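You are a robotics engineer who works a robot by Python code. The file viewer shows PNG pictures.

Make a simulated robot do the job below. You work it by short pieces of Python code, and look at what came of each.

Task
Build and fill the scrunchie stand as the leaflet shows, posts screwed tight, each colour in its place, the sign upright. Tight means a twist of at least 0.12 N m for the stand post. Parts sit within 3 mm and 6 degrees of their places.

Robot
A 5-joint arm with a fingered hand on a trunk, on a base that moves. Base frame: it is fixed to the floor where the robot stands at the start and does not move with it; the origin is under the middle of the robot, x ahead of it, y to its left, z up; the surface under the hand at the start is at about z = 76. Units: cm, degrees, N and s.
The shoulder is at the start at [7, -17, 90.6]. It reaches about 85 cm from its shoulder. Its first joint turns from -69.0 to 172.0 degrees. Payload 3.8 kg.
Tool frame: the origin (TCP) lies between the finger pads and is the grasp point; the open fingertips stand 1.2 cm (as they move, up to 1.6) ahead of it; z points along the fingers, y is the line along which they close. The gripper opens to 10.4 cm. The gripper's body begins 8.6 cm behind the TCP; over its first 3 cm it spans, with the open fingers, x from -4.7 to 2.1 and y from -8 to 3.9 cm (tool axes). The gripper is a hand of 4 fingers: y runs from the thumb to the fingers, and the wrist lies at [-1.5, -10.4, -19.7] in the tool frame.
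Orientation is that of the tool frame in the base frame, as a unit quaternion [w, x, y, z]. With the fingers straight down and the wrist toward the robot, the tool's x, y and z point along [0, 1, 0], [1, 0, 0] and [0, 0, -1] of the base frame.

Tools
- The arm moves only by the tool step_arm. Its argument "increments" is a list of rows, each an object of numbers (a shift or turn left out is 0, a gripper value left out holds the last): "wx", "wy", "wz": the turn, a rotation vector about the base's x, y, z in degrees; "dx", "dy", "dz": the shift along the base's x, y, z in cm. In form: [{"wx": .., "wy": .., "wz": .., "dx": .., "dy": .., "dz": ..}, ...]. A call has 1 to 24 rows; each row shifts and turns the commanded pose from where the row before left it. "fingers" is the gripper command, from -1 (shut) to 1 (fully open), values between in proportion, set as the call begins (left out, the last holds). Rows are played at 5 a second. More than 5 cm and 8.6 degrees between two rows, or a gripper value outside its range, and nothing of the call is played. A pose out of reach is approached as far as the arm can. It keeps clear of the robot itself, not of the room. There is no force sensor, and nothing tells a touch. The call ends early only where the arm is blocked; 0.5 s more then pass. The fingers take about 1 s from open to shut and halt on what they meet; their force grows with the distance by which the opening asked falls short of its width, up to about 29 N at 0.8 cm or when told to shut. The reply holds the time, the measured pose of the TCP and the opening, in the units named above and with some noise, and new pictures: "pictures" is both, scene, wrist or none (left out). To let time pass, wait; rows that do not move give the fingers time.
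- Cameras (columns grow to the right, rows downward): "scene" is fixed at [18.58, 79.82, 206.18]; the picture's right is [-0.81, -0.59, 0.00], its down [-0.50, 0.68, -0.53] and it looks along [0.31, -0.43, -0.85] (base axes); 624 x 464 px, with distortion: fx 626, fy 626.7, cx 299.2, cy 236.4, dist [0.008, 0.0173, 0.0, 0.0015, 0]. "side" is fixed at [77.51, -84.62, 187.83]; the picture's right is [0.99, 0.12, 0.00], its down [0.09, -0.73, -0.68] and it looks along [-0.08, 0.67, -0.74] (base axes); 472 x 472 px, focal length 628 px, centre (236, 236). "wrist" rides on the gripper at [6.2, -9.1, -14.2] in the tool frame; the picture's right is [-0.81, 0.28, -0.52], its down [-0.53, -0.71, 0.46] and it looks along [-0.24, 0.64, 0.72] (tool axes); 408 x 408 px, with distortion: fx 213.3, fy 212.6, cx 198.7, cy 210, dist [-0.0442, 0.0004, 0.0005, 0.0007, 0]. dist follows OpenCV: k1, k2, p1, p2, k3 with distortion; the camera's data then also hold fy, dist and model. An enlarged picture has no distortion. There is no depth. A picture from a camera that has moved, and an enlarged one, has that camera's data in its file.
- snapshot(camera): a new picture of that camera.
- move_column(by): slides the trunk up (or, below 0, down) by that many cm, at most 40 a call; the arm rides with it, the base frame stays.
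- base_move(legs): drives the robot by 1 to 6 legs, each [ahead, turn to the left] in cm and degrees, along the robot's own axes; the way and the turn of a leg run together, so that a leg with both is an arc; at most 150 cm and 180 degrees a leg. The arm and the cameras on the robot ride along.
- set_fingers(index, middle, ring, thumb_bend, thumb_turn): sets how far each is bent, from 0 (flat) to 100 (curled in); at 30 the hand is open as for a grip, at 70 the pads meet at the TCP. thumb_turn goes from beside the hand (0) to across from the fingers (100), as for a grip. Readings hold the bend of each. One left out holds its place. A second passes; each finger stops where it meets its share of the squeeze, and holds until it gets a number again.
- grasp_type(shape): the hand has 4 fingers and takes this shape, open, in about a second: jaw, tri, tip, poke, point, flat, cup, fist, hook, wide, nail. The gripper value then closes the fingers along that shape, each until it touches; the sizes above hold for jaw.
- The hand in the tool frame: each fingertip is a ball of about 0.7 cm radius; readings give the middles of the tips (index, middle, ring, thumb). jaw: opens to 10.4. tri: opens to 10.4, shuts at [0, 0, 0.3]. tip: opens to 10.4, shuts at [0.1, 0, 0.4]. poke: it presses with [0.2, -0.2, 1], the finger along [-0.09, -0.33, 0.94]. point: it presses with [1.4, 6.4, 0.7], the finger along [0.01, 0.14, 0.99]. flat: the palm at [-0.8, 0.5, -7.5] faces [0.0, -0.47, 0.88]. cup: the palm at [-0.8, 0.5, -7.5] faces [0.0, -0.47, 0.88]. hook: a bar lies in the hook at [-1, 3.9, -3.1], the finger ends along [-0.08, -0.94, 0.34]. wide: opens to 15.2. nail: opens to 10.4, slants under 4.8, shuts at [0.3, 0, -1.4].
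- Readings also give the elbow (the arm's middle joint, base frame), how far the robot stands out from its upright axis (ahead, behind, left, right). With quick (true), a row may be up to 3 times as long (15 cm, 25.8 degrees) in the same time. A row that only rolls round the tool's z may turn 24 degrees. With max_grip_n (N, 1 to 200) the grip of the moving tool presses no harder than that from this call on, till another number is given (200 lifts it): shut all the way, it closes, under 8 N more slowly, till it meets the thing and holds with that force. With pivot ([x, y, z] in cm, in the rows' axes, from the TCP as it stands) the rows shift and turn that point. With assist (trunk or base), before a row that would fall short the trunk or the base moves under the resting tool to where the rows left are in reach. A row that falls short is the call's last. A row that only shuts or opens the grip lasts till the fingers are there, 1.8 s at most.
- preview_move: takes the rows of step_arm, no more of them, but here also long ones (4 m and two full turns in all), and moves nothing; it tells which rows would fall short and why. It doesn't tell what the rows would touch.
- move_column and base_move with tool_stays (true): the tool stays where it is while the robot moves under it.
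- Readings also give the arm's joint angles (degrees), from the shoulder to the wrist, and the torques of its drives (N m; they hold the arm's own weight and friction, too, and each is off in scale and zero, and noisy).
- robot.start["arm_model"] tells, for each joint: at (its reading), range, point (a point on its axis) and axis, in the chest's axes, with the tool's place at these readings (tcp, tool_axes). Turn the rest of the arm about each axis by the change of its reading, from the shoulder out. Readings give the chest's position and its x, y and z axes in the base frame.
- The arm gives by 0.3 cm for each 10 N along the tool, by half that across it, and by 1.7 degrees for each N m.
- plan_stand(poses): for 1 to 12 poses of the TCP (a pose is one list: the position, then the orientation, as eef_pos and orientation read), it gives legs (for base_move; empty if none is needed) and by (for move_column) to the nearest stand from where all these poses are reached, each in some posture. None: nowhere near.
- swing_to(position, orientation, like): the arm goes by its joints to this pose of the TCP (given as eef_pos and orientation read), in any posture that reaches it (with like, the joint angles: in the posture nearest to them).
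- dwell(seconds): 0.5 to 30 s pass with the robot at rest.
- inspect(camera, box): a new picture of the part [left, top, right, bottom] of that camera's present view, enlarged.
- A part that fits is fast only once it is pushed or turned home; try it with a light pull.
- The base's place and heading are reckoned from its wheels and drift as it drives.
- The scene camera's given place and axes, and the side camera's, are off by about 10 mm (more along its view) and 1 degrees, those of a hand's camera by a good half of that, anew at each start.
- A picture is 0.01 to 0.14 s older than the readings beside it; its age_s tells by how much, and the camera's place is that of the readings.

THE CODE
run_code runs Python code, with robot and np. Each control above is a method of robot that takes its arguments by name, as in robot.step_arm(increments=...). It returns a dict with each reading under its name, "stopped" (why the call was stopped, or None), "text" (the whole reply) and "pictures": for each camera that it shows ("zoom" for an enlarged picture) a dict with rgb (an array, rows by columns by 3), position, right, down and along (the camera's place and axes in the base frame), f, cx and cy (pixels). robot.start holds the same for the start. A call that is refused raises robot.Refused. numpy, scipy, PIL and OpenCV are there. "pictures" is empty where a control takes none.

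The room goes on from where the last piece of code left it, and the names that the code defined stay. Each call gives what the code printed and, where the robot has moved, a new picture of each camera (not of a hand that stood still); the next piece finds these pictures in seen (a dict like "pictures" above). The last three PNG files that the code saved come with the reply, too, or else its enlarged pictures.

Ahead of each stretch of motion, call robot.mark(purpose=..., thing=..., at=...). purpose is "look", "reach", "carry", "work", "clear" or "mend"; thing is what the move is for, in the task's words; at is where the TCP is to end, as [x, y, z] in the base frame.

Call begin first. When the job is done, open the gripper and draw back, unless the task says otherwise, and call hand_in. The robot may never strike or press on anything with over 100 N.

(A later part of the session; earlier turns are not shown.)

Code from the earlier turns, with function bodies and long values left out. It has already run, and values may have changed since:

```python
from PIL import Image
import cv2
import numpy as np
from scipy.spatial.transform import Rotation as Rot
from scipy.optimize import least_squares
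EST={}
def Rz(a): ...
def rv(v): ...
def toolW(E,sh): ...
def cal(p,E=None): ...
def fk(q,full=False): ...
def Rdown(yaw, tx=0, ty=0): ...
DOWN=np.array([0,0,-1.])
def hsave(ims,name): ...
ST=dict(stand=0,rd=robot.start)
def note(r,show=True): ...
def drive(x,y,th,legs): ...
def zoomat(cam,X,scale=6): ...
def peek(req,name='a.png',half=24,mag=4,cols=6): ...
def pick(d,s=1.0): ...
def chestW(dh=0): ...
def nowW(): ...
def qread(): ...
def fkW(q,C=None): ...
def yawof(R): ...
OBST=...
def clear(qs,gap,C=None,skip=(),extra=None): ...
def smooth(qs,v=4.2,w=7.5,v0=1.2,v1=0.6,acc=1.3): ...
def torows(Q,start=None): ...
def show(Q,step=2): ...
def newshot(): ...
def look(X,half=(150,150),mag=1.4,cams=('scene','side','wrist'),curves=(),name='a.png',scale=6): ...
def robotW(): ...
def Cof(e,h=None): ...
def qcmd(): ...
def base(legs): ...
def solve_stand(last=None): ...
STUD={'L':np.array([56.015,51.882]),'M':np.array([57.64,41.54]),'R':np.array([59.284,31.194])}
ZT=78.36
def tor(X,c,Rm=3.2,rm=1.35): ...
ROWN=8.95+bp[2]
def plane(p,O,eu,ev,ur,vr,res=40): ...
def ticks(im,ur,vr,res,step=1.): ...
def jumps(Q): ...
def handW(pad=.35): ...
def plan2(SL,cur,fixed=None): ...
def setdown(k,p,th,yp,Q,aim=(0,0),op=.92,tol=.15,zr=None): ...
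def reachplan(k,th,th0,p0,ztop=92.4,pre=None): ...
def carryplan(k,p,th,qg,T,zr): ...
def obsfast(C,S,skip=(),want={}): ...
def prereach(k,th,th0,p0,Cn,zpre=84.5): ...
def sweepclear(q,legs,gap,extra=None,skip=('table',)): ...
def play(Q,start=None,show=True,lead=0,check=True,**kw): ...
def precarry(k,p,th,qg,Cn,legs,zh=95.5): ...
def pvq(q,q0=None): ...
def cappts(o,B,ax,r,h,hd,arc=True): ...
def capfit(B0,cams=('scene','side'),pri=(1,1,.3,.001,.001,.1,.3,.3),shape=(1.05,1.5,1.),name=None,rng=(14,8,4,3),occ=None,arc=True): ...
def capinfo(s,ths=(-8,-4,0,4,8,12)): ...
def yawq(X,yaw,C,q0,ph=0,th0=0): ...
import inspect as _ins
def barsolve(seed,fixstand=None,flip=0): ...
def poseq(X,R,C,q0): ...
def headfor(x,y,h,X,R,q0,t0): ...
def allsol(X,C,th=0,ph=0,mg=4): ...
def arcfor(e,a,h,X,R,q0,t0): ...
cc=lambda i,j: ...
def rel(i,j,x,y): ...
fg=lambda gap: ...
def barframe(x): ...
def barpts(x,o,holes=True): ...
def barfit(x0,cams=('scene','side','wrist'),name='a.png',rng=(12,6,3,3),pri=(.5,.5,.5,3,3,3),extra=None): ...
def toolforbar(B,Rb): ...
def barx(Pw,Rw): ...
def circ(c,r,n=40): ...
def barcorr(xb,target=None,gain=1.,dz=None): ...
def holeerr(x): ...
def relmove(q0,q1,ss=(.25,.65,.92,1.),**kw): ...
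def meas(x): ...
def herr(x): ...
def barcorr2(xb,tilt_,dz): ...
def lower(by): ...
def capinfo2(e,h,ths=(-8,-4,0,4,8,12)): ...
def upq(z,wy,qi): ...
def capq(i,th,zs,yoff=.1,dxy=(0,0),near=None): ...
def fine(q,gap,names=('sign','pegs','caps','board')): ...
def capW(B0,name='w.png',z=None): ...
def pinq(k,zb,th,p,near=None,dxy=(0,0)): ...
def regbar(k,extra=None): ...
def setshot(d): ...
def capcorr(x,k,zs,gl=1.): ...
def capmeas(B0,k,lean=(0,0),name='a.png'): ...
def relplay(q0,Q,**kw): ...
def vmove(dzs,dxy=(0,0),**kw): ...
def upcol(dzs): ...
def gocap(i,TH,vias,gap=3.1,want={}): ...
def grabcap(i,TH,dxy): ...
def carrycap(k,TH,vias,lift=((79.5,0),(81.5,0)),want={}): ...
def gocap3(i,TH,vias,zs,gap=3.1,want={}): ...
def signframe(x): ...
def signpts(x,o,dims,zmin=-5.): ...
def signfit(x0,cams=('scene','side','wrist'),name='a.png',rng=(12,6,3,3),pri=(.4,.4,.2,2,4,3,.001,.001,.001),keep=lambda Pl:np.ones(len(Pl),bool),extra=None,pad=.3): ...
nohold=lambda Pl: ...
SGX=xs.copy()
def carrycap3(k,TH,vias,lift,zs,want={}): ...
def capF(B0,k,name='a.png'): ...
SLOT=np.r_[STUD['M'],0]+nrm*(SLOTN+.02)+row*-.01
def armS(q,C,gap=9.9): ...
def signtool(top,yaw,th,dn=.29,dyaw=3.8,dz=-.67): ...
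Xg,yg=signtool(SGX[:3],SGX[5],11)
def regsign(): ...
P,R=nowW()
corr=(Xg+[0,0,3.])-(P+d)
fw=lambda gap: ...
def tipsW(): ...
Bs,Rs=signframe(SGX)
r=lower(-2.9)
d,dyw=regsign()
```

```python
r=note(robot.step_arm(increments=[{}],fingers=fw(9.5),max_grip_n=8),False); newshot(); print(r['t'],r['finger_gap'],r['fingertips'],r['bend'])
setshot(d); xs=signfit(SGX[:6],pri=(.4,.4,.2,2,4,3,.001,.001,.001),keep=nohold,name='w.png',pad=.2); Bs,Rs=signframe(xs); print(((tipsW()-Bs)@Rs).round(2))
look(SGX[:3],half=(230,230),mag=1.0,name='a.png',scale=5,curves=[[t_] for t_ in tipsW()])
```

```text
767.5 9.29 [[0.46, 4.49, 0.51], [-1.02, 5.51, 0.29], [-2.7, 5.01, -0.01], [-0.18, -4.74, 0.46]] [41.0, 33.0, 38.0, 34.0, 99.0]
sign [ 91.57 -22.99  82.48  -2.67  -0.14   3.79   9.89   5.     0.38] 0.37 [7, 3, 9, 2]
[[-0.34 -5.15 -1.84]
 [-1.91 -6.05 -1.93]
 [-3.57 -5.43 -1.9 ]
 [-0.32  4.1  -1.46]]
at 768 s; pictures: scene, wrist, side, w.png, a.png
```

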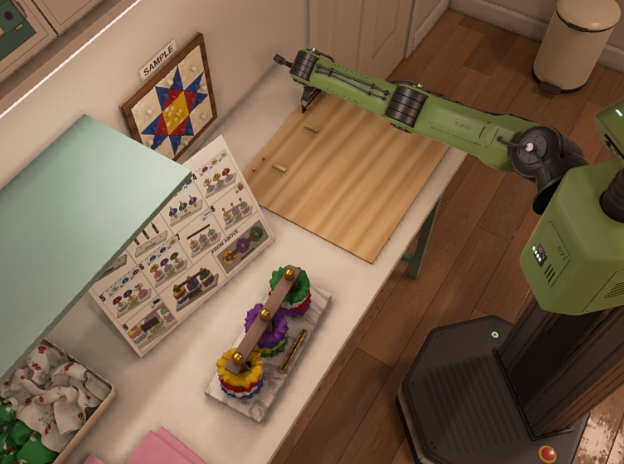

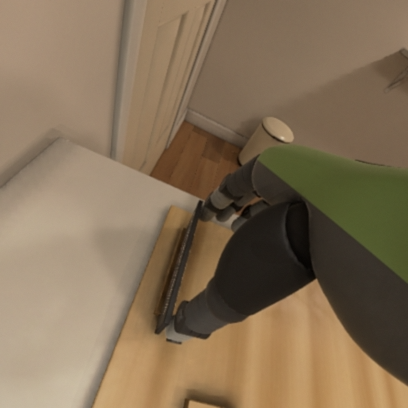

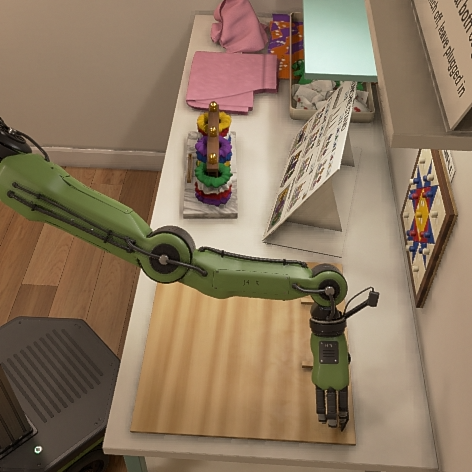

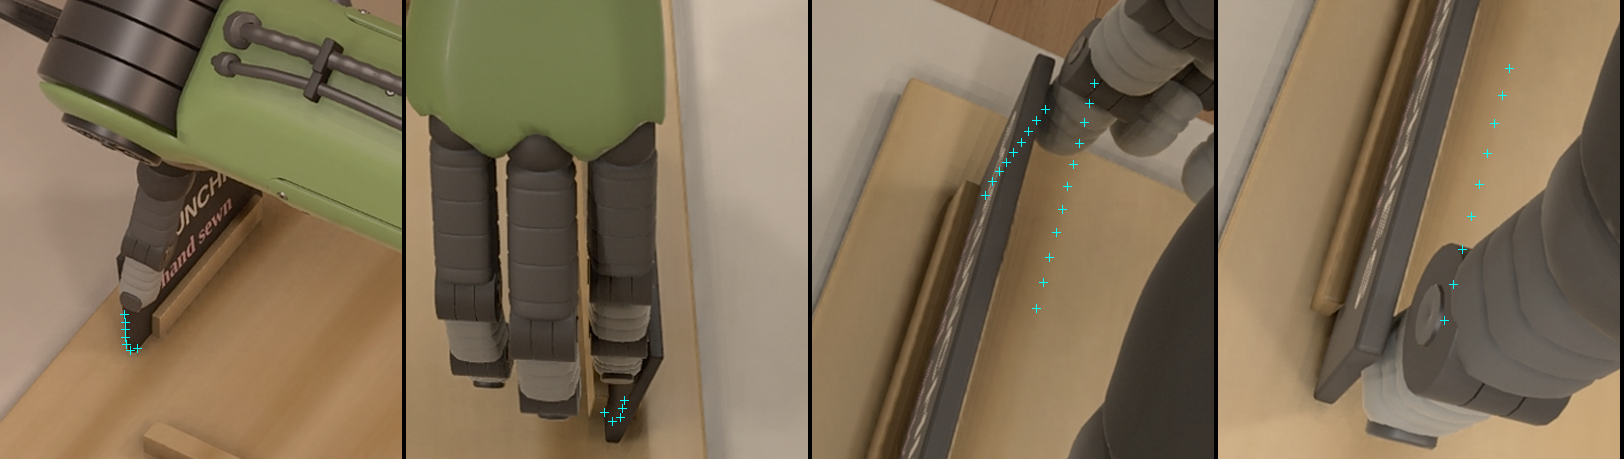

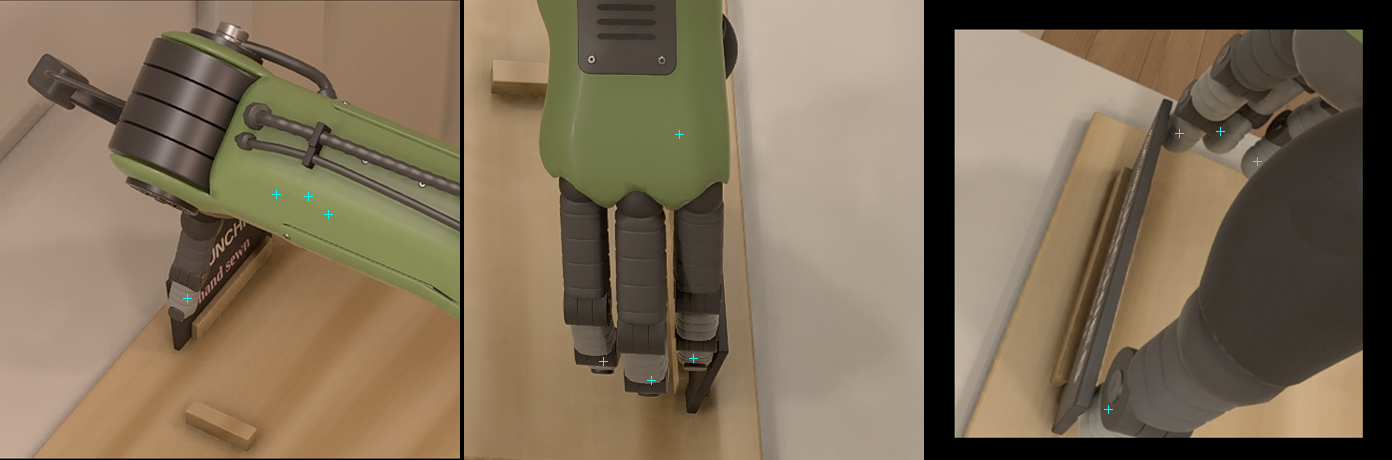

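```python
print(ST['rd']['text'])
xs=signfit(np.r_[92.3,-23.55,81.9,0,6,3.7],pri=(.6,.6,.3,3,6,4,.001,.001,.001),keep=nohold,name='w.png',pad=.1,rng=(30,15,8,4,3)); Bs,Rs=signframe(xs); print(((tipsW()-Bs)@Rs).round(2))
ims=[]
for X in (tipsW()[0],tipsW()[3]):
    ims.append(cv2.resize(zoomat('wrist',X,5)['rgb'],None,fx=1.5,fy=1.5,interpolation=cv2.INTER_CUBIC))
hsave(ims,'a.png')
```

```text
t: 767.5
eef_pos: [90.8, -25.06, 81.31]
orientation: [0.0, 0.996, -0.012, 0.09]
finger_gap: 9.29
shape: wide
bend: [41.0, 33.0, 38.0, 34.0, 99.0]
fingertips: [[0.46, 4.49, 0.51], [-1.02, 5.51, 0.29], [-2.7, 5.01, -0.01], [-0.18, -4.74, 0.46]]
joint angles: [42.4, 56.1, 0.0, 28.6, 0.0, -81.9, 100.1]
joint torques: [9.47, 13.19, 0.25, 3.84, -0.12, 0.62, 0.06]
elbow: [57.83, -13.43, 104.01]
joints allow a turn about the tool's z of: [0.0, 0.0]
trunk travel left (down, up): [-61.1, 32.9]
robot x, y, heading: [9.74, -0.13, 48.6]
stands out: [47.3, 27.2, 30.9, 82.1]
chest position: [9.26, -0.1, 115.91]
chest axes: [[0.6622, 0.7493, 0.0002], [-0.7493, 0.6622, 0.0001], [-0.0001, -0.0002, 1.0]]
sign [ 92.21 -23.42  81.97   0.26   6.     3.89   9.89   5.     0.38] 0.12 [7, 6, 23, 13]
[[-0.84 -4.75 -1.16]
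 [-2.39 -5.66 -1.37]
 [-4.05 -5.04 -1.55]
 [-0.8   4.5  -1.24]]
at 768 s; pictures: w.png, a.png
```

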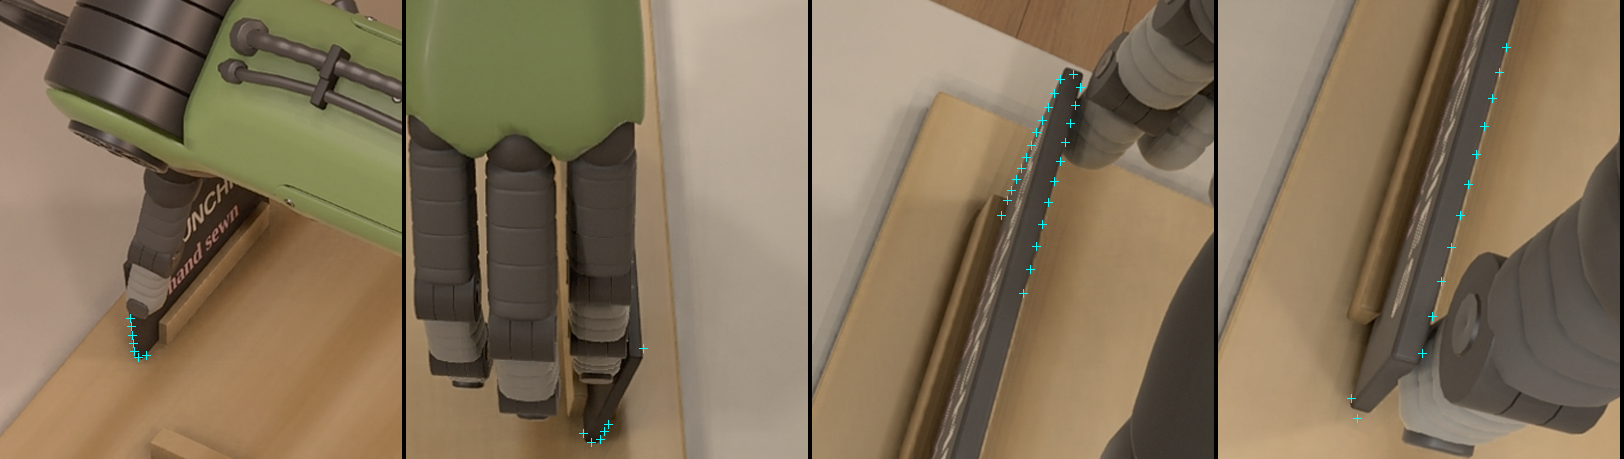

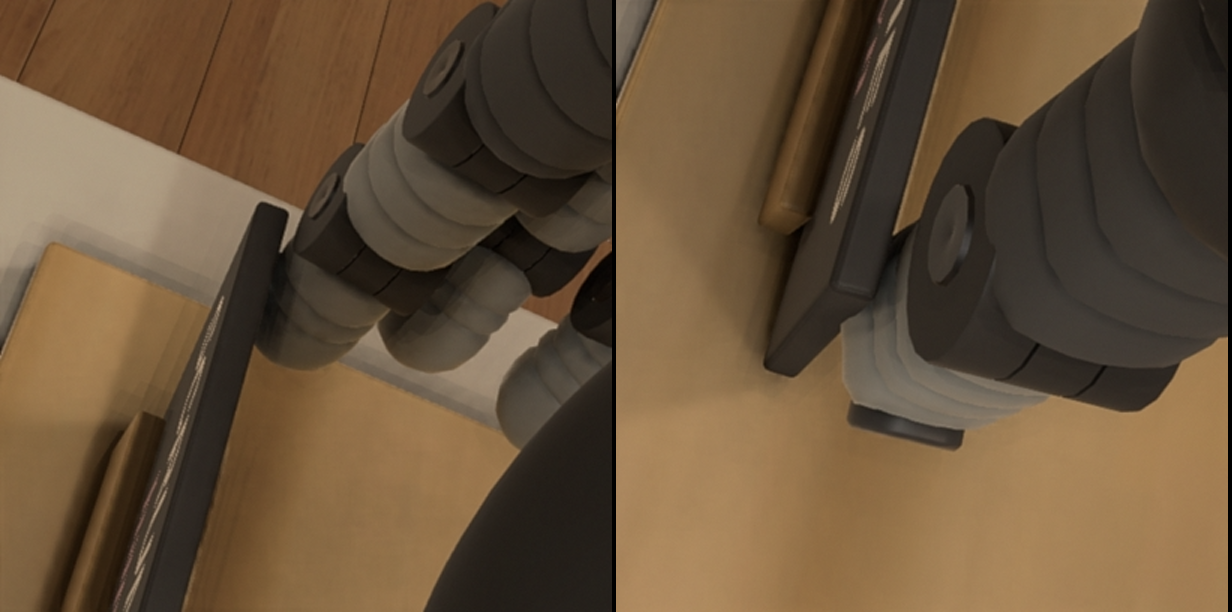

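```python
robot.mark(purpose='mend',thing='sign',at=[90.8,-25.0,81.3])
r=note(robot.step_arm(increments=[{}],fingers=fw(12.4)),False); newshot(); print(r['t'],r['finger_gap'],r['fingertips'],r['bend'])
setshot(d); xs=signfit(np.r_[91.9,-23.45,81.93,0,2,3.8],pri=(.6,.6,.3,3,6,4,.001,.001,.001),keep=nohold,name='w.png',pad=.1,rng=(40,20,8,4,3)); Bs,Rs=signframe(xs); print(((tipsW()-Bs)@Rs).round(2))
import os; print(len(os.listdir('.')),sorted(os.listdir('.'))[-12:])
```

```text
772.6 11.85 [[0.63, 6.72, -0.13], [-1.11, 6.9, -0.21], [-2.81, 7.0, -0.58], [-0.02, -6.99, -0.45]] [23.0, 25.0, 23.0, 0.0, 99.0]
sign [ 92.22 -22.96  82.07  -6.6    8.62   0.31   9.89   5.     0.38] 0.3 [4, 15, 21]
[[-0.36 -7.34 -1.53]
 [-2.03 -7.46 -2.04]
 [-3.76 -7.53 -2.25]
 [-1.06  6.27  0.18]]
17 ['M_sd.jpg', 'M_wr.jpg', 'a.png', 'b.png', 'c.png', 'c1.png', 'c2.png', 'c3.png', 'now.json', 'pics', 'printed.txt', 'w.png']
at 773 s; pictures: scene, wrist, side, w.png
```

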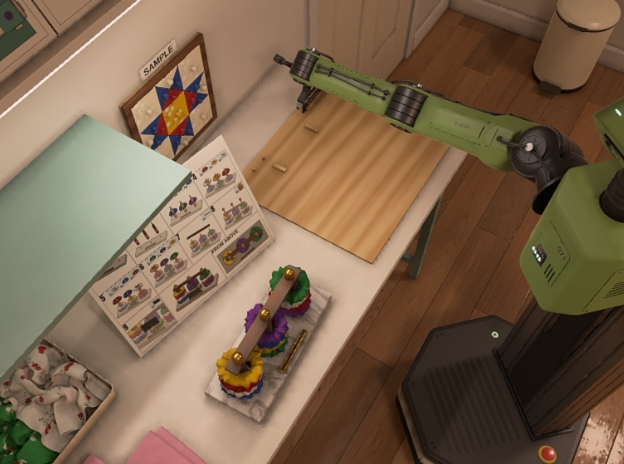

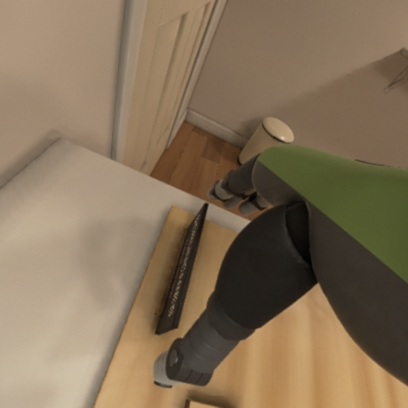

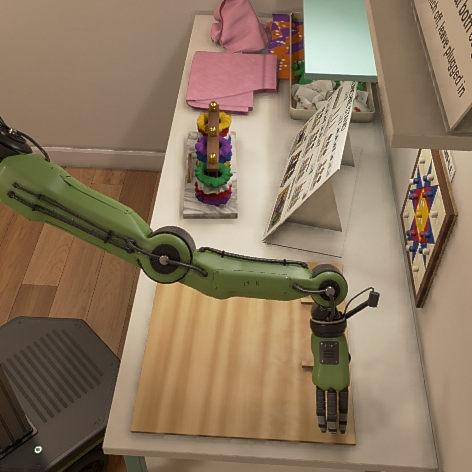

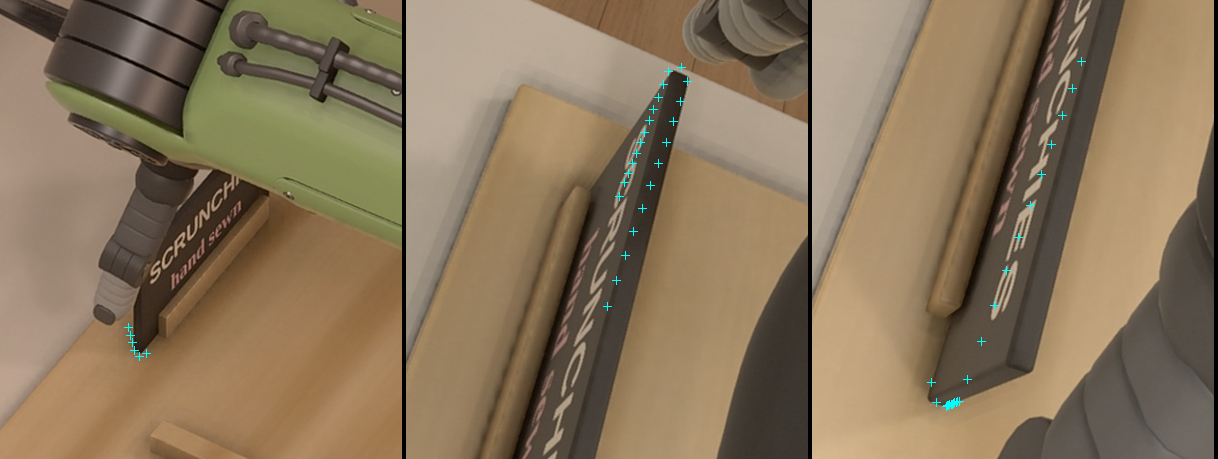

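```python
xs=signfit(np.r_[91.68,-23.55,81.92,0,0,3.8],pri=(.4,.4,.05,.3,1,2,.001,.001,.001),keep=nohold,name='w.png',pad=.1,rng=(20,10,4,3)); Bs,Rs=signframe(xs); print(((tipsW()-Bs)@Rs).round(2))
fs=sorted(os.listdir('pics')); print(len(fs),fs[:5],fs[-5:])
```

```text
sign [ 91.79 -23.51  81.88   0.07   0.01   3.86   9.89   5.     0.38] 0.12 [7, 24, 24]
[[-0.52 -6.9  -0.42]
 [-2.25 -6.95 -0.65]
 [-3.99 -6.92 -0.6 ]
 [-0.22  6.83 -0.21]]
3532 ['000_scene.json', '000_scene.png', '000_side.json', '000_side.png', '000_wrist.json'] ['997_zoom.png', '998_zoom.json', '998_zoom.png', '999_zoom.json', '999_zoom.png']
at 773 s; pictures: w.png
```

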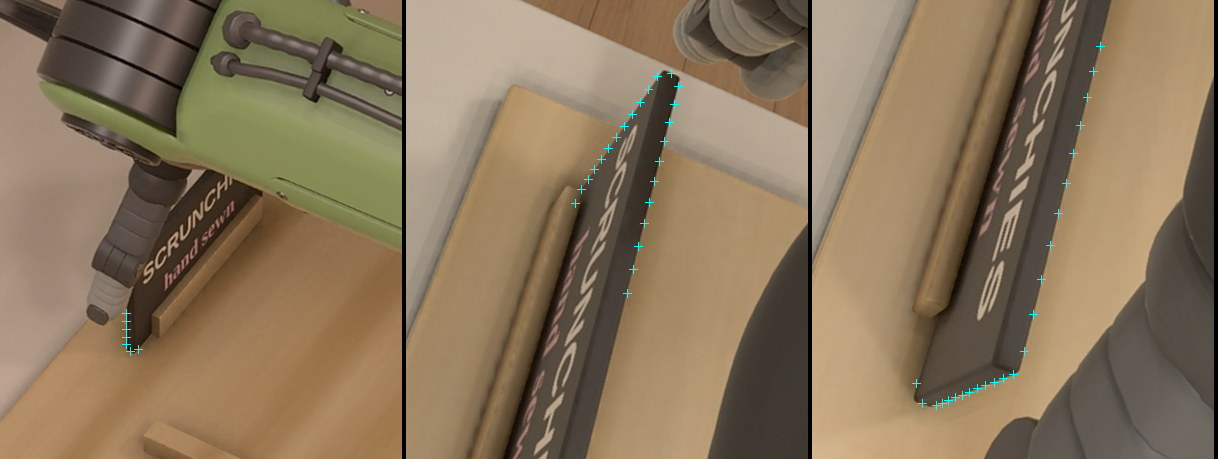

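```python
SGX=xs.copy(); SGC=SGX[:3].copy(); SA_=SGX[5]
import json
def loadpic(n):
    m=json.load(open('pics/%s.json'%n)); im=np.array(Image.open('pics/%s.png'%n).convert('RGB')); p={k:(np.array(v,float) if isinstance(v,list) else v) for k,v in m.items()}; p['rgb']=im; return p
p=loadpic('1521_zoom'); print({k:v for k,v in p.items() if k!='rgb'})
p=cal(dict(p,cam='side',shot=0)); Rt=Rdown(-6.7,0,-4); Pt=np.array([85.95,10.06,78.35])
ims=[]
for xpl in (-1.6,.1):
    im=plane(p,Pt+Rt[:,0]*xpl,Rt[:,1],Rt[:,2],(-6,7),(-11,2),55); ims.append(ticks(np.clip(255*(im/255.)**.55,0,255).astype(np.uint8),(-6,7),(-11,2),55,1))
hsave(ims,'a.png')
```

```text
{'position': array([ 77.51, -84.62, 187.83]), 'right': array([0.992, 0.125, 0.   ]), 'down': array([ 0.092, -0.732, -0.676]), 'along': array([-0.084,  0.67 , -0.737]), 'f': 3798.7, 'cx': -254.2, 'cy': 42.4, 'age_s': 0.065}
at 773 s; pictures: a.png
```

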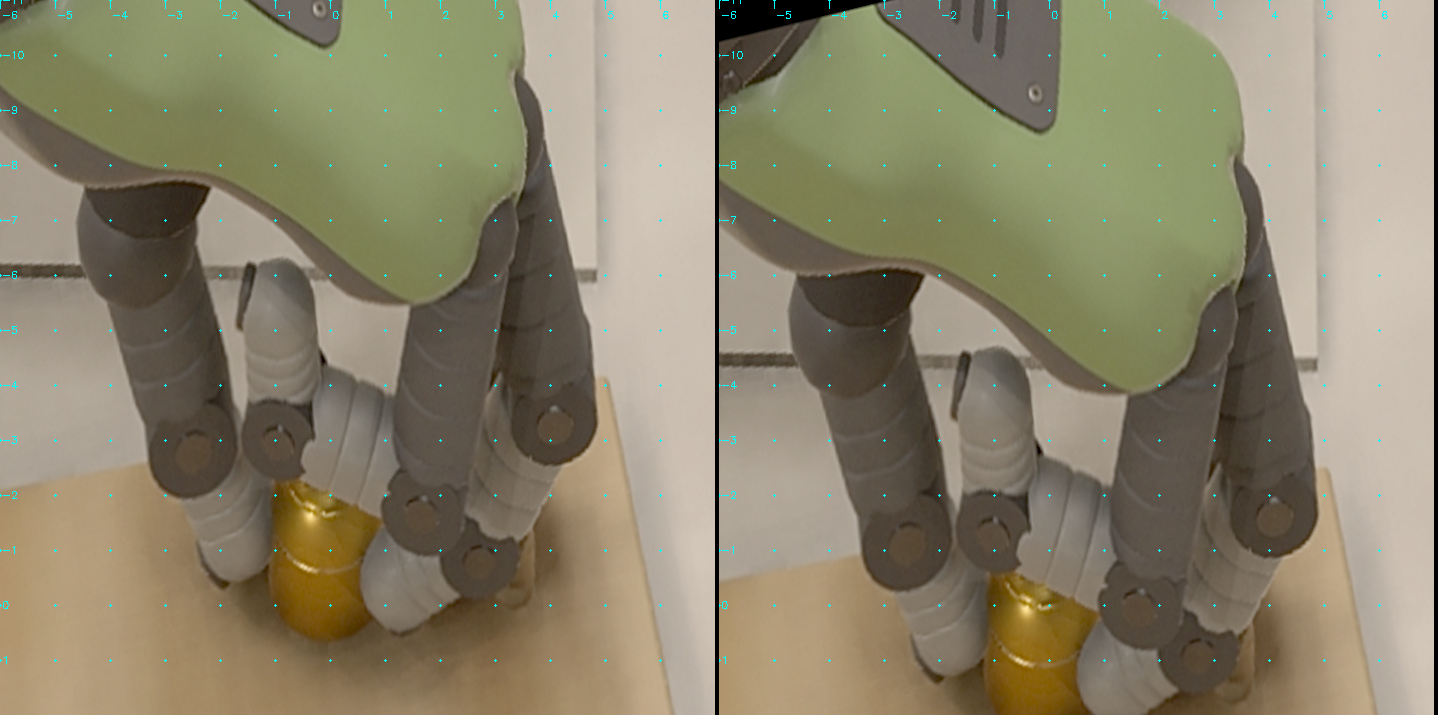

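```python
def hand2(gap=.4):
    g=gap/2+.7; e=g-.9; ch=[]
    for x in(.85,-.88): ch.append([(x,g,.38,.72),(x,2.15+.85*e,-.85,.8),(x,3.7+.55*e,-3.2,.88),(x,2.9,-8.3,1.0)])
    ch.append([(-2.7,2.5,-8,1.),(-2.7,1.65,-3.5,.88),(-2.7,-.95,-4.8,.8),(-2.5,-.6,-6.6,.72)])
    ch.append([(0,-g-.05,.22,.78),(0,-2.1-.75*e,-1.95,.9),(0,-3.4-.3*e,-5.9,1.2),(-.2,-4,-8.3,1.9)])
    ch.append([(.2,1.6,-9.3,2.1),(-2.6,1.4,-9,2.1)]); ch.append([(-1.3,.8,-10.2,3.1),(-1.4,-2.5,-12,3.5),(-1.5,-6.5,-15,4.5),(-1.5,-10.4,-19.7,5.5)])
    D=[np.array(a)+(np.array(b)-np.array(a))*s for c in ch for a,b in zip(c[:-1],c[1:]) for s in np.linspace(0,1,7)]
    return np.array(D+[(6.6,-10,-15.2,2.3)])
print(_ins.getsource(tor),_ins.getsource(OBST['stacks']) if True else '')
U8=Rz(np.radians(ROWN))
def pinch(s,th,inl=0.,top=.45):
    """tool pose in the sign's frame (origin middle of the top edge): hand leaning th to the side, inl forward"""
    R=rv(np.radians([0,-inl,0]))@Rdown(0,0,th); tips=np.array([[.85,.9,.38],[-.88,.9,.38]])@R.T
    return np.array([0,s,-top-tips[:,2].max()]),R
def signpose(al,lift=0.,roll=0.):
    """sign leaning al toward the robot about the slot's mouth, its bottom lift above the floor"""
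    R=U8@rv(np.radians([0,-al,0]))@rv(np.radians([roll,0,0])); return np.r_[SLOT[:2],79.27]+R@[0,0,4.09+lift],R
def handclear(P,R,gap=.4,names=('stacks','bar','capson','marble','slot')):
    D=hand2(gap); X=P+D[:,:3]@R.T; return {n:round(float((OBST[n](X)-D[:,3]).min()),2) for n in names}
print(Rdown(0,0,-20)[:,2], (rv(np.radians([0,-10,0]))@[0,0,1]))
for al,lift in((0,0),(5,0),(9,.35)):
    B,Rs_=signpose(al,lift)
    for s in(2.5,3.,3.5):
        print('lean',al,'s',s,[(th,min(handclear(B+Rs_@pinch(s,th)[0],Rs_@pinch(s,th)[1],g_)['stacks'] for g_ in(.4,))) for th in(0,-10,-15,-20,-25,-30,-35)])
```

```text
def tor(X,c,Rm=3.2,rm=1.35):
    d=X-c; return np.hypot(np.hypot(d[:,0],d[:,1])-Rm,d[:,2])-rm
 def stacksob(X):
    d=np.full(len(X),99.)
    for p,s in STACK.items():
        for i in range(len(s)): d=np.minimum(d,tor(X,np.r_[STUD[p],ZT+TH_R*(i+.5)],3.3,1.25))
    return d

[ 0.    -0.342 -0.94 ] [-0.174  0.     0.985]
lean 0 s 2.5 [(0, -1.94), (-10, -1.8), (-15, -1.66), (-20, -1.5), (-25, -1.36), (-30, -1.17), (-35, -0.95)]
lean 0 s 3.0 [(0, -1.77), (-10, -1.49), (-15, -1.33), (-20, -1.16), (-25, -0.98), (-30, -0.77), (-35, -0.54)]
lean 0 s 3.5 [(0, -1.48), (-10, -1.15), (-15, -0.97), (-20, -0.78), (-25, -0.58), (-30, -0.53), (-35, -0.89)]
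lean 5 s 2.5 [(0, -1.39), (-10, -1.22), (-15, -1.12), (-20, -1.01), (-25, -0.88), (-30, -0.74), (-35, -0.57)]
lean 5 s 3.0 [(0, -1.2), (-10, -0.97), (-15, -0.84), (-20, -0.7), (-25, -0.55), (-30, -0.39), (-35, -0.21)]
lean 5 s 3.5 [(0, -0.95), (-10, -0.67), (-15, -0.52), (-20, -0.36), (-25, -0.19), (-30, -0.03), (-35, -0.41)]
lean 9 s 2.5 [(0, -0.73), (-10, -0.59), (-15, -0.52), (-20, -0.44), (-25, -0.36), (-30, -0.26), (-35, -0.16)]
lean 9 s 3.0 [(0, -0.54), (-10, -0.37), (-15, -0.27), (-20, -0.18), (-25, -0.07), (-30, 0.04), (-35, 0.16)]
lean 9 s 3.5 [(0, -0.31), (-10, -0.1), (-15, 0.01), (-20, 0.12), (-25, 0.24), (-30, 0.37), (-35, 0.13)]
at 773 s; pictures: none, as the robot has not moved
```

```python
def stackcol(X):
    return np.min([tor(X,np.r_[STUD[p],ZT+2.16*(i+.5)],3.07,1.1) for p in 'LMR' for i in range(4)],0)
OBST['stackc']=stackcol
for s,th in((3.5,-27),(3.7,-22),(3.7,-25),(3.7,-28),(3.9,-22),(3.9,-25)):
    o=[]
    for al,inl in((0,0),(0,4),(4,0),(4,4)):
        p_,R_=pinch(s,th,inl); row_=[]
        for lift,gap in((0,.4),(1.2,.4),(0,1.3),(1.5,1.3),(3,1.3)):
            B,Rs_=signpose(al); row_.append(handclear(B+Rs_@p_+[0,0,lift],Rs_@R_,gap,('stackc',))['stackc'])
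        o.append(((al,inl),row_))
    print(s,th,o)
E3=robotW(); Bs,Rs=signframe(np.r_[SGX[:3],0,0,SGX[5]]); p_,R_=pinch(3.7,-25,2); XK,RK=Bs+Rs@p_,Rs@R_; B,Rs_=signpose(4); XL,RL=B+Rs_@p_,Rs_@R_; print(XK,XL)
for h in (104,110,116,122):
    for a in (0,3,6):
        q,t,e=arcfor(E3,a,h,XK,RK,np.array([50,20,35,-60,0.]),-25)
        if e<.3: print('pick',h,a,round(t,1),np.round(drive(*E3,[[a,t]]),1),q.round(0).astype(int).tolist(),round(e,2))
for h in (116,122,128,134):
    for x,y in((9,0),(12,2),(5,-3)):
        q,t,e=headfor(x,y,h,XL,RL,np.array([10,40,100,-100,50.]),85)
        if e<.3: print('place',h,x,y,round(t,1),q.round(0).astype(int).tolist(),round(e,2))
```

```text
3.5 -27 [((0, 0), [-0.11, 0.01, -0.25, -0.17, 0.24]), ((0, 4), [0.02, 0.14, -0.14, -0.05, 0.35]), ((4, 0), [0.18, 0.33, 0.01, 0.14, 0.55]), ((4, 4), [0.33, 0.46, 0.15, 0.25, 0.66])]
3.7 -22 [((0, 0), [-0.16, 0.03, -0.31, -0.13, 0.32]), ((0, 4), [-0.02, 0.17, -0.18, -0.0, 0.43]), ((4, 0), [0.15, 0.36, -0.02, 0.19, 0.63]), ((4, 4), [0.31, 0.5, 0.14, 0.3, 0.73])]
3.7 -25 [((0, 0), [-0.03, 0.1, -0.17, -0.07, 0.34]), ((0, 4), [0.1, 0.24, -0.06, 0.05, 0.45]), ((4, 0), [0.26, 0.42, 0.09, 0.24, 0.65]), ((4, 4), [0.42, 0.55, 0.24, 0.34, 0.75])]
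3.7 -28 [((0, 0), [-0.15, 0.18, -0.24, -0.0, 0.36]), ((0, 4), [0.06, 0.31, -0.06, 0.1, 0.47]), ((4, 0), [0.22, 0.49, 0.09, 0.29, 0.66]), ((4, 4), [0.4, 0.61, 0.27, 0.39, 0.77])]
3.9 -22 [((0, 0), [0.0, 0.17, -0.14, 0.01, 0.43]), ((0, 4), [0.14, 0.31, -0.02, 0.13, 0.54]), ((4, 0), [0.3, 0.49, 0.14, 0.32, 0.74]), ((4, 4), [0.46, 0.63, 0.29, 0.43, 0.84])]
3.9 -25 [((0, 0), [-0.1, 0.25, -0.21, 0.08, 0.45]), ((0, 4), [0.07, 0.38, -0.04, 0.19, 0.56]), ((4, 0), [0.24, 0.56, 0.12, 0.37, 0.76]), ((4, 4), [0.43, 0.68, 0.31, 0.47, 0.86])]
[ 91.538 -19.817  81.375] [50.635 43.155 82.842]
pick 104 0 -19.6 [ 9.2 -0.2 30. ] [51, 37, 62, -79, -4] 0.0
pick 104 3 -23.8 [11.6  1.6 25.9] [49, 34, 68, -81, -5] 0.0
pick 104 6 -27.6 [14.   3.3 22. ] [47, 32, 74, -84, -6] 0.0
pick 110 0 -19.2 [ 9.2 -0.2 30.4] [45, 37, 59, -71, 0] 0.0
pick 110 3 -23.3 [11.6  1.6 26.4] [43, 34, 65, -74, -2] 0.0
pick 110 6 -27.0 [14.   3.3 22.6] [41, 32, 71, -77, -3] 0.0
pick 116 0 -17.6 [ 9.2 -0.2 32. ] [41, 37, 54, -63, 3] 0.0
pick 116 3 -21.6 [11.5  1.6 28. ] [38, 35, 60, -66, 2] 0.0
pick 116 6 -25.4 [14.   3.3 24.2] [36, 32, 67, -68, 1] 0.0
pick 122 0 -14.5 [ 9.2 -0.2 35.1] [37, 38, 45, -53, 8] 0.0
pick 122 3 -18.8 [11.5  1.7 30.9] [34, 36, 53, -56, 7] 0.0
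pick 122 6 -22.6 [13.9  3.5 27. ] [31, 34, 60, -59, 5] 0.0
place 128 5 -3 107.4 [4, 44, 80, -109, 78] 0.0
place 134 9 0 110.8 [-4, 40, 81, -106, 87] 0.0
place 134 12 2 111.7 [-8, 39, 88, -110, 91] 0.0
place 134 5 -3 110.9 [2, 42, 69, -99, 83] 0.0
at 773 s; pictures: none, as the robot has not moved
```

```python
p_,R_=pinch(3.75,-24.5,2); XK,RK=Bs+Rs@p_,Rs@R_; H_=chestW()[0][2]
qK,tK,e=arcfor(robotW(),0,H_,XK,RK,np.array([41,37,54,-63,3.]),-17); print(qK.round(1),tK,e,pvq(qK))
C5=Cof(drive(*robotW(),[[0,tK]]),H_); print(clear([qK],2.4,C5,skip=('sign',)))
print([clear([qcmd()],11.9,Cof(drive(*robotW(),[[0,tK*s]]),H_+4),skip=('table',)) for s in(0,.25,.5,1)])
robot.mark(purpose='mend',thing='sign',at=[78.5,-47,85.3])
r=lower(4.0)
r=base([[0,tK-.35]])
r=note(robot.grasp_type(shape='tri'),False); print(r['fingertips']); newshot(); print(robotW(),nowW()[0])
print(peek(dict(scene=['Hs1','Hs2','Hs3','Hs4'],side=['Hs1','Hs2','Hs3','Hs4']),half=32,mag=3,cols=8))
```

```text
[ 41.4  36.3  53.4 -62.9   3. ] -18.14743642506838 7.105427357601002e-14 every row is in reach
{'table': (3.9, 0, 0), 'board': (3.2, 0, 0), 'pegs': (5.1, 0, 10)}
[{'sign': (2.9, 0, 0)}, {'sign': (3.0, 0, 10)}, {'sign': (4.7, 0, 10)}, {}]
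t 773.8 None gap 11.85 tq [ 9.31 13.46  4.3  -0.02 -0.04] err [ 0.04 -0.2  -0.13] chest 119.77 [[0.63, 6.72, -0.13], [-1.11, 6.9, -0.21], [-2.81, 7.0, -0.58], [-0.02, -6.99, -0.45]]
t 775.5 None [9.35, -0.4, 30.2] [9.44, -0.12, 119.78]
[[0.83, 5.94, 0.32], [-0.88, 5.86, 0.45], [-2.53, -0.7, -4.98], [-0.06, -5.98, 0.09]]
(np.float64(9.27529840204897), np.float64(-0.2885704422110539), np.float64(31.51653199546934)) [ 79.817 -47.975  85.29 ]
['sc:Hs1', 'sc:Hs2', 'sc:Hs3', 'sc:Hs4', 'si:Hs1', 'si:Hs2', 'si:Hs4']
at 776 s; pictures: scene, wrist, side, a.png
```

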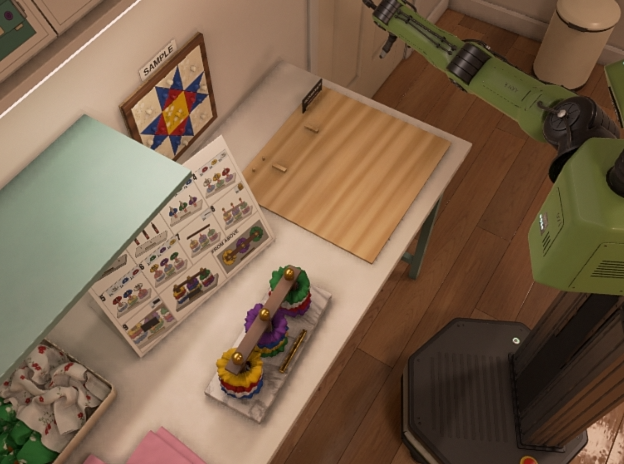

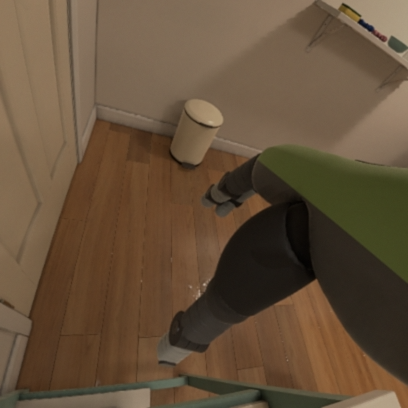

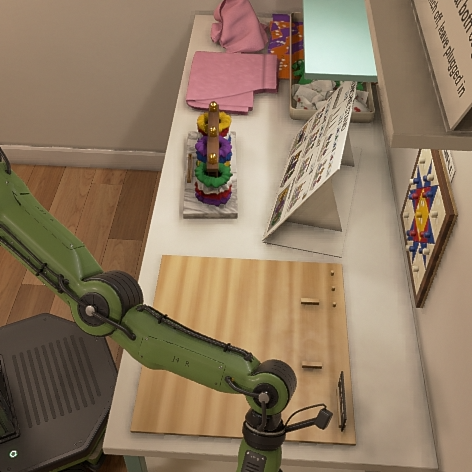

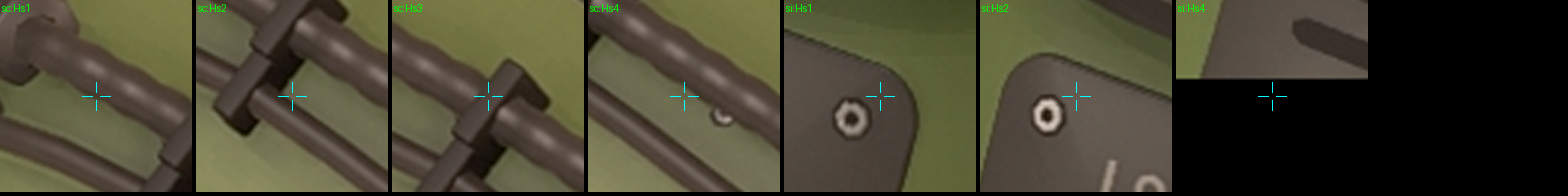

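```python
pick({'si:Hs1':rel(4,0,851,118),'si:Hs2':rel(5,0,1047,115)},.8); solve_stand(); solve_stand()
xs=signfit(SGX[:6],cams=('scene','side'),pri=(.4,.4,.2,.3,2,2,.001,.001,.001),keep=nohold,name='w.png'); SGX=xs.copy(); SGC=SGX[:3].copy(); SA_=SGX[5]
Bs,Rs=signframe(np.r_[SGX[:3],0,0,SGX[5]]); PS,PTH,PIN=3.75,-24.5,2.
def pinchq(dz,near,s=PS,inl=PIN,dn=0.):
    """arm posture for the pinch, dz above it; the sideways lean is left free"""
    def f(v):
        p_,R_=pinch(s,v[5],inl); P,R=fkW(v[:5]); return np.r_[(P-(Bs+Rs@(p_+[dn,0,0])+[0,0,dz]))*5,np.degrees(Rot.from_matrix(R@(Rs@R_).T).as_rotvec())]
    so=least_squares(f,np.r_[near,PTH]); assert np.abs(so.fun).max()<.05; return so.x[:5],so.x[5]
qh,th_=pinchq(3.9,qK); print(qh.round(1),th_,robotW())
q0=qcmd(); Ph,Rh=fkW(qh); dt=Rh.T@DOWN
ws=[q0]
for X,s in (([82.5,-43,87],.17),([87,-33,88.5],.52),([90.3,-24,88.6],.85),([91.4,-20.5,87.2],.97)):
    qi=q0+(qh-q0)*s; c,Rc=chestW(); Xg=Rc.T@(np.array(X)-c)
    ws.append(least_squares(lambda q:np.r_[(fk(q)[0]-Xg)*10,(q-qi)*.5],qi).x)
ws.append(qh); Q=smooth(ws,v=4.,w=8.,v1=.7); show(Q,1); print(jumps(Q),clear(Q,6.)); print(robot.preview_move(increments=torows(Q,ST['cmd']))['text'][:30])
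```

```text
stand 12 [-0.62  0.62] 0.96 change [-0.07 -0.16] resid max 0.3 Hs1 shot [-0. -0. -0.]
stand 12 [-0.57  0.63] 0.92 change [0.04 0.01] resid max 0.3 Hs2 shot [0. 0. 0.]
sign [ 91.73 -23.41  81.88   0.08   0.01   3.93   9.89   5.     0.38] 0.05 [48, 47]
[ 41.4  36.   53.4 -62.9   3. ] -24.29579060057359 (np.float64(9.189963126985708), np.float64(-0.2912265725610364), np.float64(31.3499251882771))
18 [[80.2, -47.2, 85.6, 9.1], [81.2, -45.5, 86.2, 7.1], [82.3, -43.5, 86.9, 4.8], [83.2, -41.6, 87.2, 2.7], [84.2, -39.7, 87.5, 1.3], [85.0, -37.9, 87.8, 1.8], [85.9, -36.0, 88.1, 3.4], [86.7, -34.1, 88.3, 5.2], [87.3, -32.3, 88.5, 7.1], [88.0, -30.5, 88.7, 9.1], [88.7, -28.8, 88.9, 11.1], [89.4, -27.0, 88.9, 13.4], [90.0, -25.3, 88.8, 15.9], [90.5, -23.5, 88.4, 18.6], [91.0, -22.0, 88.0, 20.8], [91.4, -20.8, 87.4, 22.6], [91.5, -20.0, 86.3, 23.8], [91.5, -19.7, 85.3, 24.4]]
(array([1. , 1.5, 2.2, 2.5, 6.9]), np.float64(27.6)) {'sign': (3.9, 17, 0)}
every row is in reach
fingerti
at 776 s; pictures: scene, wrist, side, w.png
```

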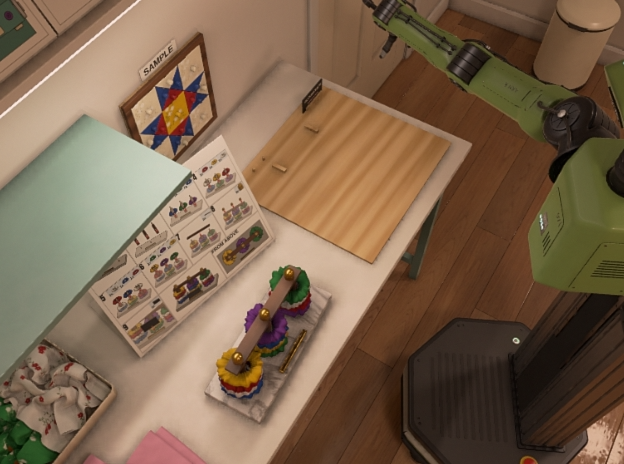

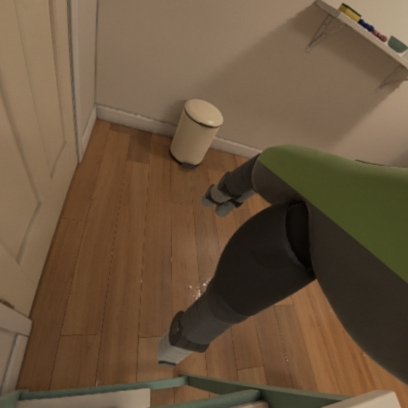

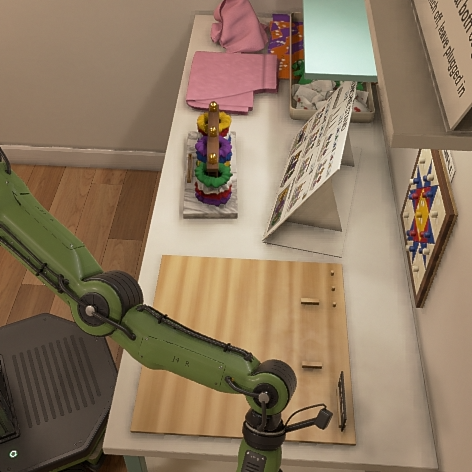

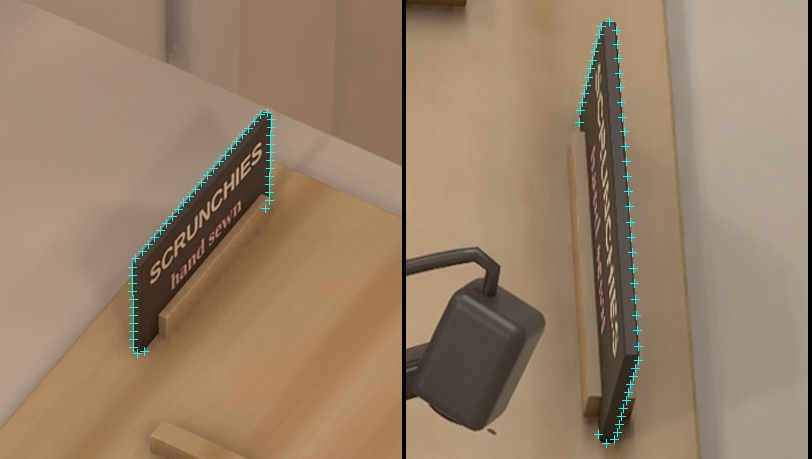

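```python
robot.mark(purpose='reach',thing='sign',at=[91.4,-21.0,81.4])
r=play(Q,start=ST['cmd'],fingers=fg(2.2),max_grip_n=12); newshot(); print(r['fingertips'])
def handW2(pad=.2):
    P,R=toolW(EST,ST['shot']); D=hand2(max(.4,ST['rd']['finger_gap'])); _,_,pts,_=fk(qread(),True); c,Rc=chestW()
    A=[np.r_[c+Rc@(pts[2]+(pts[3]-pts[2])*s),4.8] for s in np.linspace(0,1,8)]+[np.r_[c+Rc@(pts[1]+(pts[2]-pts[1])*s),6] for s in np.linspace(0,1,8)]
    return np.vstack([np.c_[P+D[:,:3]@R.T,D[:,3]+pad],A])
handW_old=handW; handW=handW2
d,dyw=regsign(); setshot(d); print(((tipsW()-Bs)@Rs).round(2))
print(peek(dict(scene=['Hs1','Hs2','Hs3','Hs4'],side=['Hs1','Hs2','Hs3','Hs4']),half=32,mag=3,cols=8))
look(Bs+Rs@[0,3,0],half=(230,230),mag=1.0,name='b.png',scale=5,curves=[[t_] for t_ in tipsW()])
```

```text
t 781.2 gap 2.09 q [ 42.1  36.   52.4 -62.5   2.6] tq [14.3   8.75  5.33  0.43  0.16] err [0.11 0.1  0.04] [0.14 0.09 0.06] world [ 91.58 -19.57  85.33] yaw 4.0
[[0.74, 1.79, 0.41], [-0.9, 1.83, 0.46], [-2.53, -0.68, -5.48], [0.0, -1.87, 0.3]]
sign [ 91.71 -23.36  81.88   0.08   0.01   3.79   9.89   5.     0.38] 0.0 [9, 20]
hand offset [ 0.01 -0.06 -0.  ] yaw 0.14
[[ 1.94  4.3   2.83]
 [ 1.96  2.78  3.46]
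 [-0.75  3.72  9.46]
 [-1.73  3.67  3.11]]
['sc:Hs1', 'sc:Hs2', 'sc:Hs3', 'sc:Hs4', 'si:Hs1', 'si:Hs2', 'si:Hs3', 'si:Hs4']
at 781 s; pictures: scene, wrist, side, w.png, a.png, b.png
```

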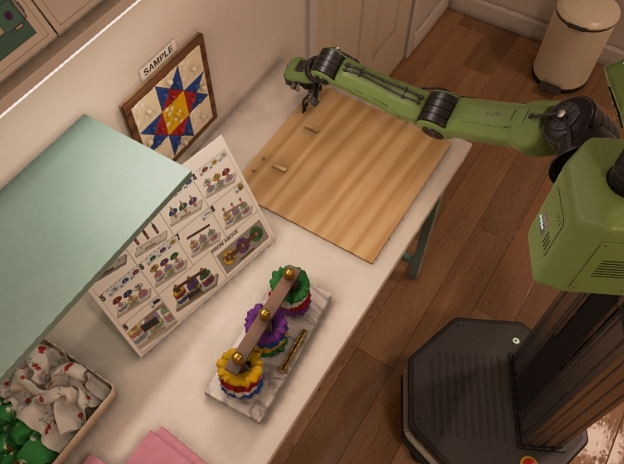

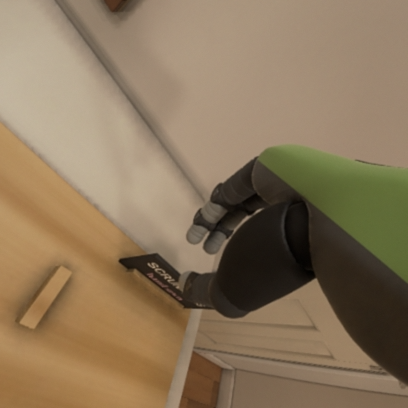

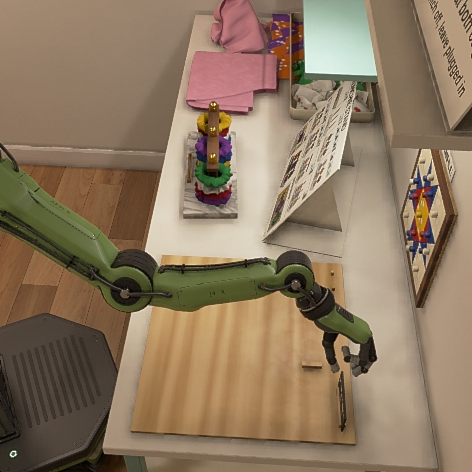

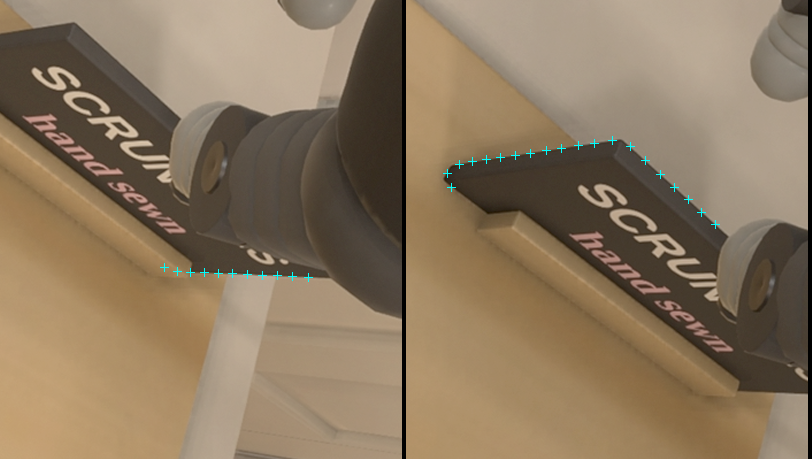

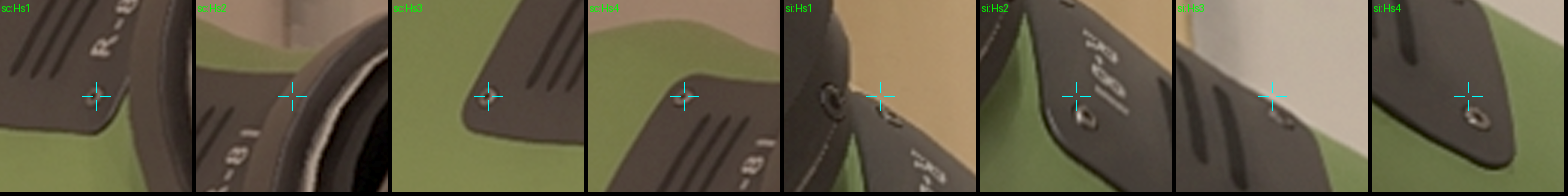

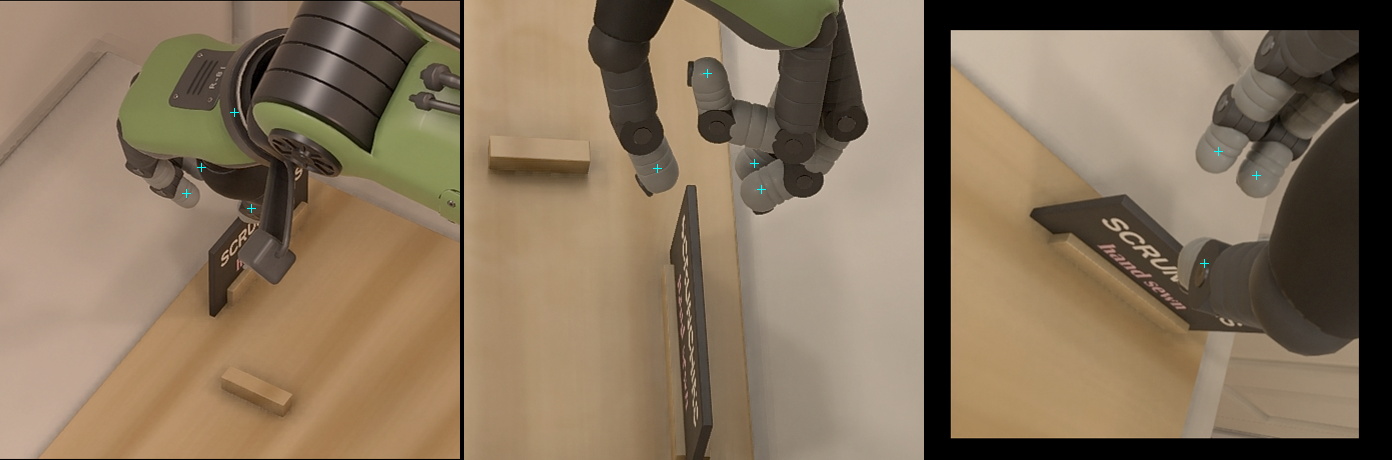

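```python
EST[('shot',ST['shot'])]=np.zeros(6)
pick({'sc:Hs1':rel(0,0,94,97),'sc:Hs3':rel(2,0,486,97),'sc:Hs4':rel(3,0,683,96),'si:Hs2':rel(5,0,1085,118),'si:Hs3':rel(6,0,1281,118),'si:Hs4':rel(7,0,1477,118)},.6); solve_stand(); print(((tipsW()-Bs)@Rs).round(2))
robot.mark(purpose='reach',thing='sign',at=[91.4,-21.0,81.4])
r=lower(-3.85); print(((tipsW()-Bs)@Rs).round(2))
print(peek(dict(scene=['Hs1','Hs2','Hs3','Hs4'],side=['Hs1','Hs2','Hs3','Hs4']),half=32,mag=3,cols=8))
look(Bs+Rs@[0,3,-.5],half=(130,130),mag=1.7,name='b.png',scale=6,curves=[[t_] for t_ in tipsW()])
```

```text
stand 12 [-0.26  0.65] 0.63 change [0.32 0.02] resid max 0.5 Hs2 shot [-0.01 -0.04 -0.16]
[[ 2.03  4.16  2.67]
 [ 2.05  2.64  3.3 ]
 [-0.66  3.59  9.3 ]
 [-1.64  3.54  2.95]]
t 782.3 None gap 2.09 tq [14.37  8.3   5.29  0.64  0.21] err [ 0.19 -0.08  0.02] chest 116.0 [[0.74, 1.79, 0.41], [-0.9, 1.83, 0.46], [-2.53, -0.68, -5.48], [0.0, -1.87, 0.3]]
[[ 2.11  4.01 -1.04]
 [ 2.12  2.5  -0.41]
 [-0.58  3.48  5.59]
 [-1.56  3.4  -0.76]]
['sc:Hs1', 'sc:Hs2', 'sc:Hs3', 'sc:Hs4', 'si:Hs1', 'si:Hs2', 'si:Hs3', 'si:Hs4']
at 782 s; pictures: scene, wrist, side, a.png, b.png
```

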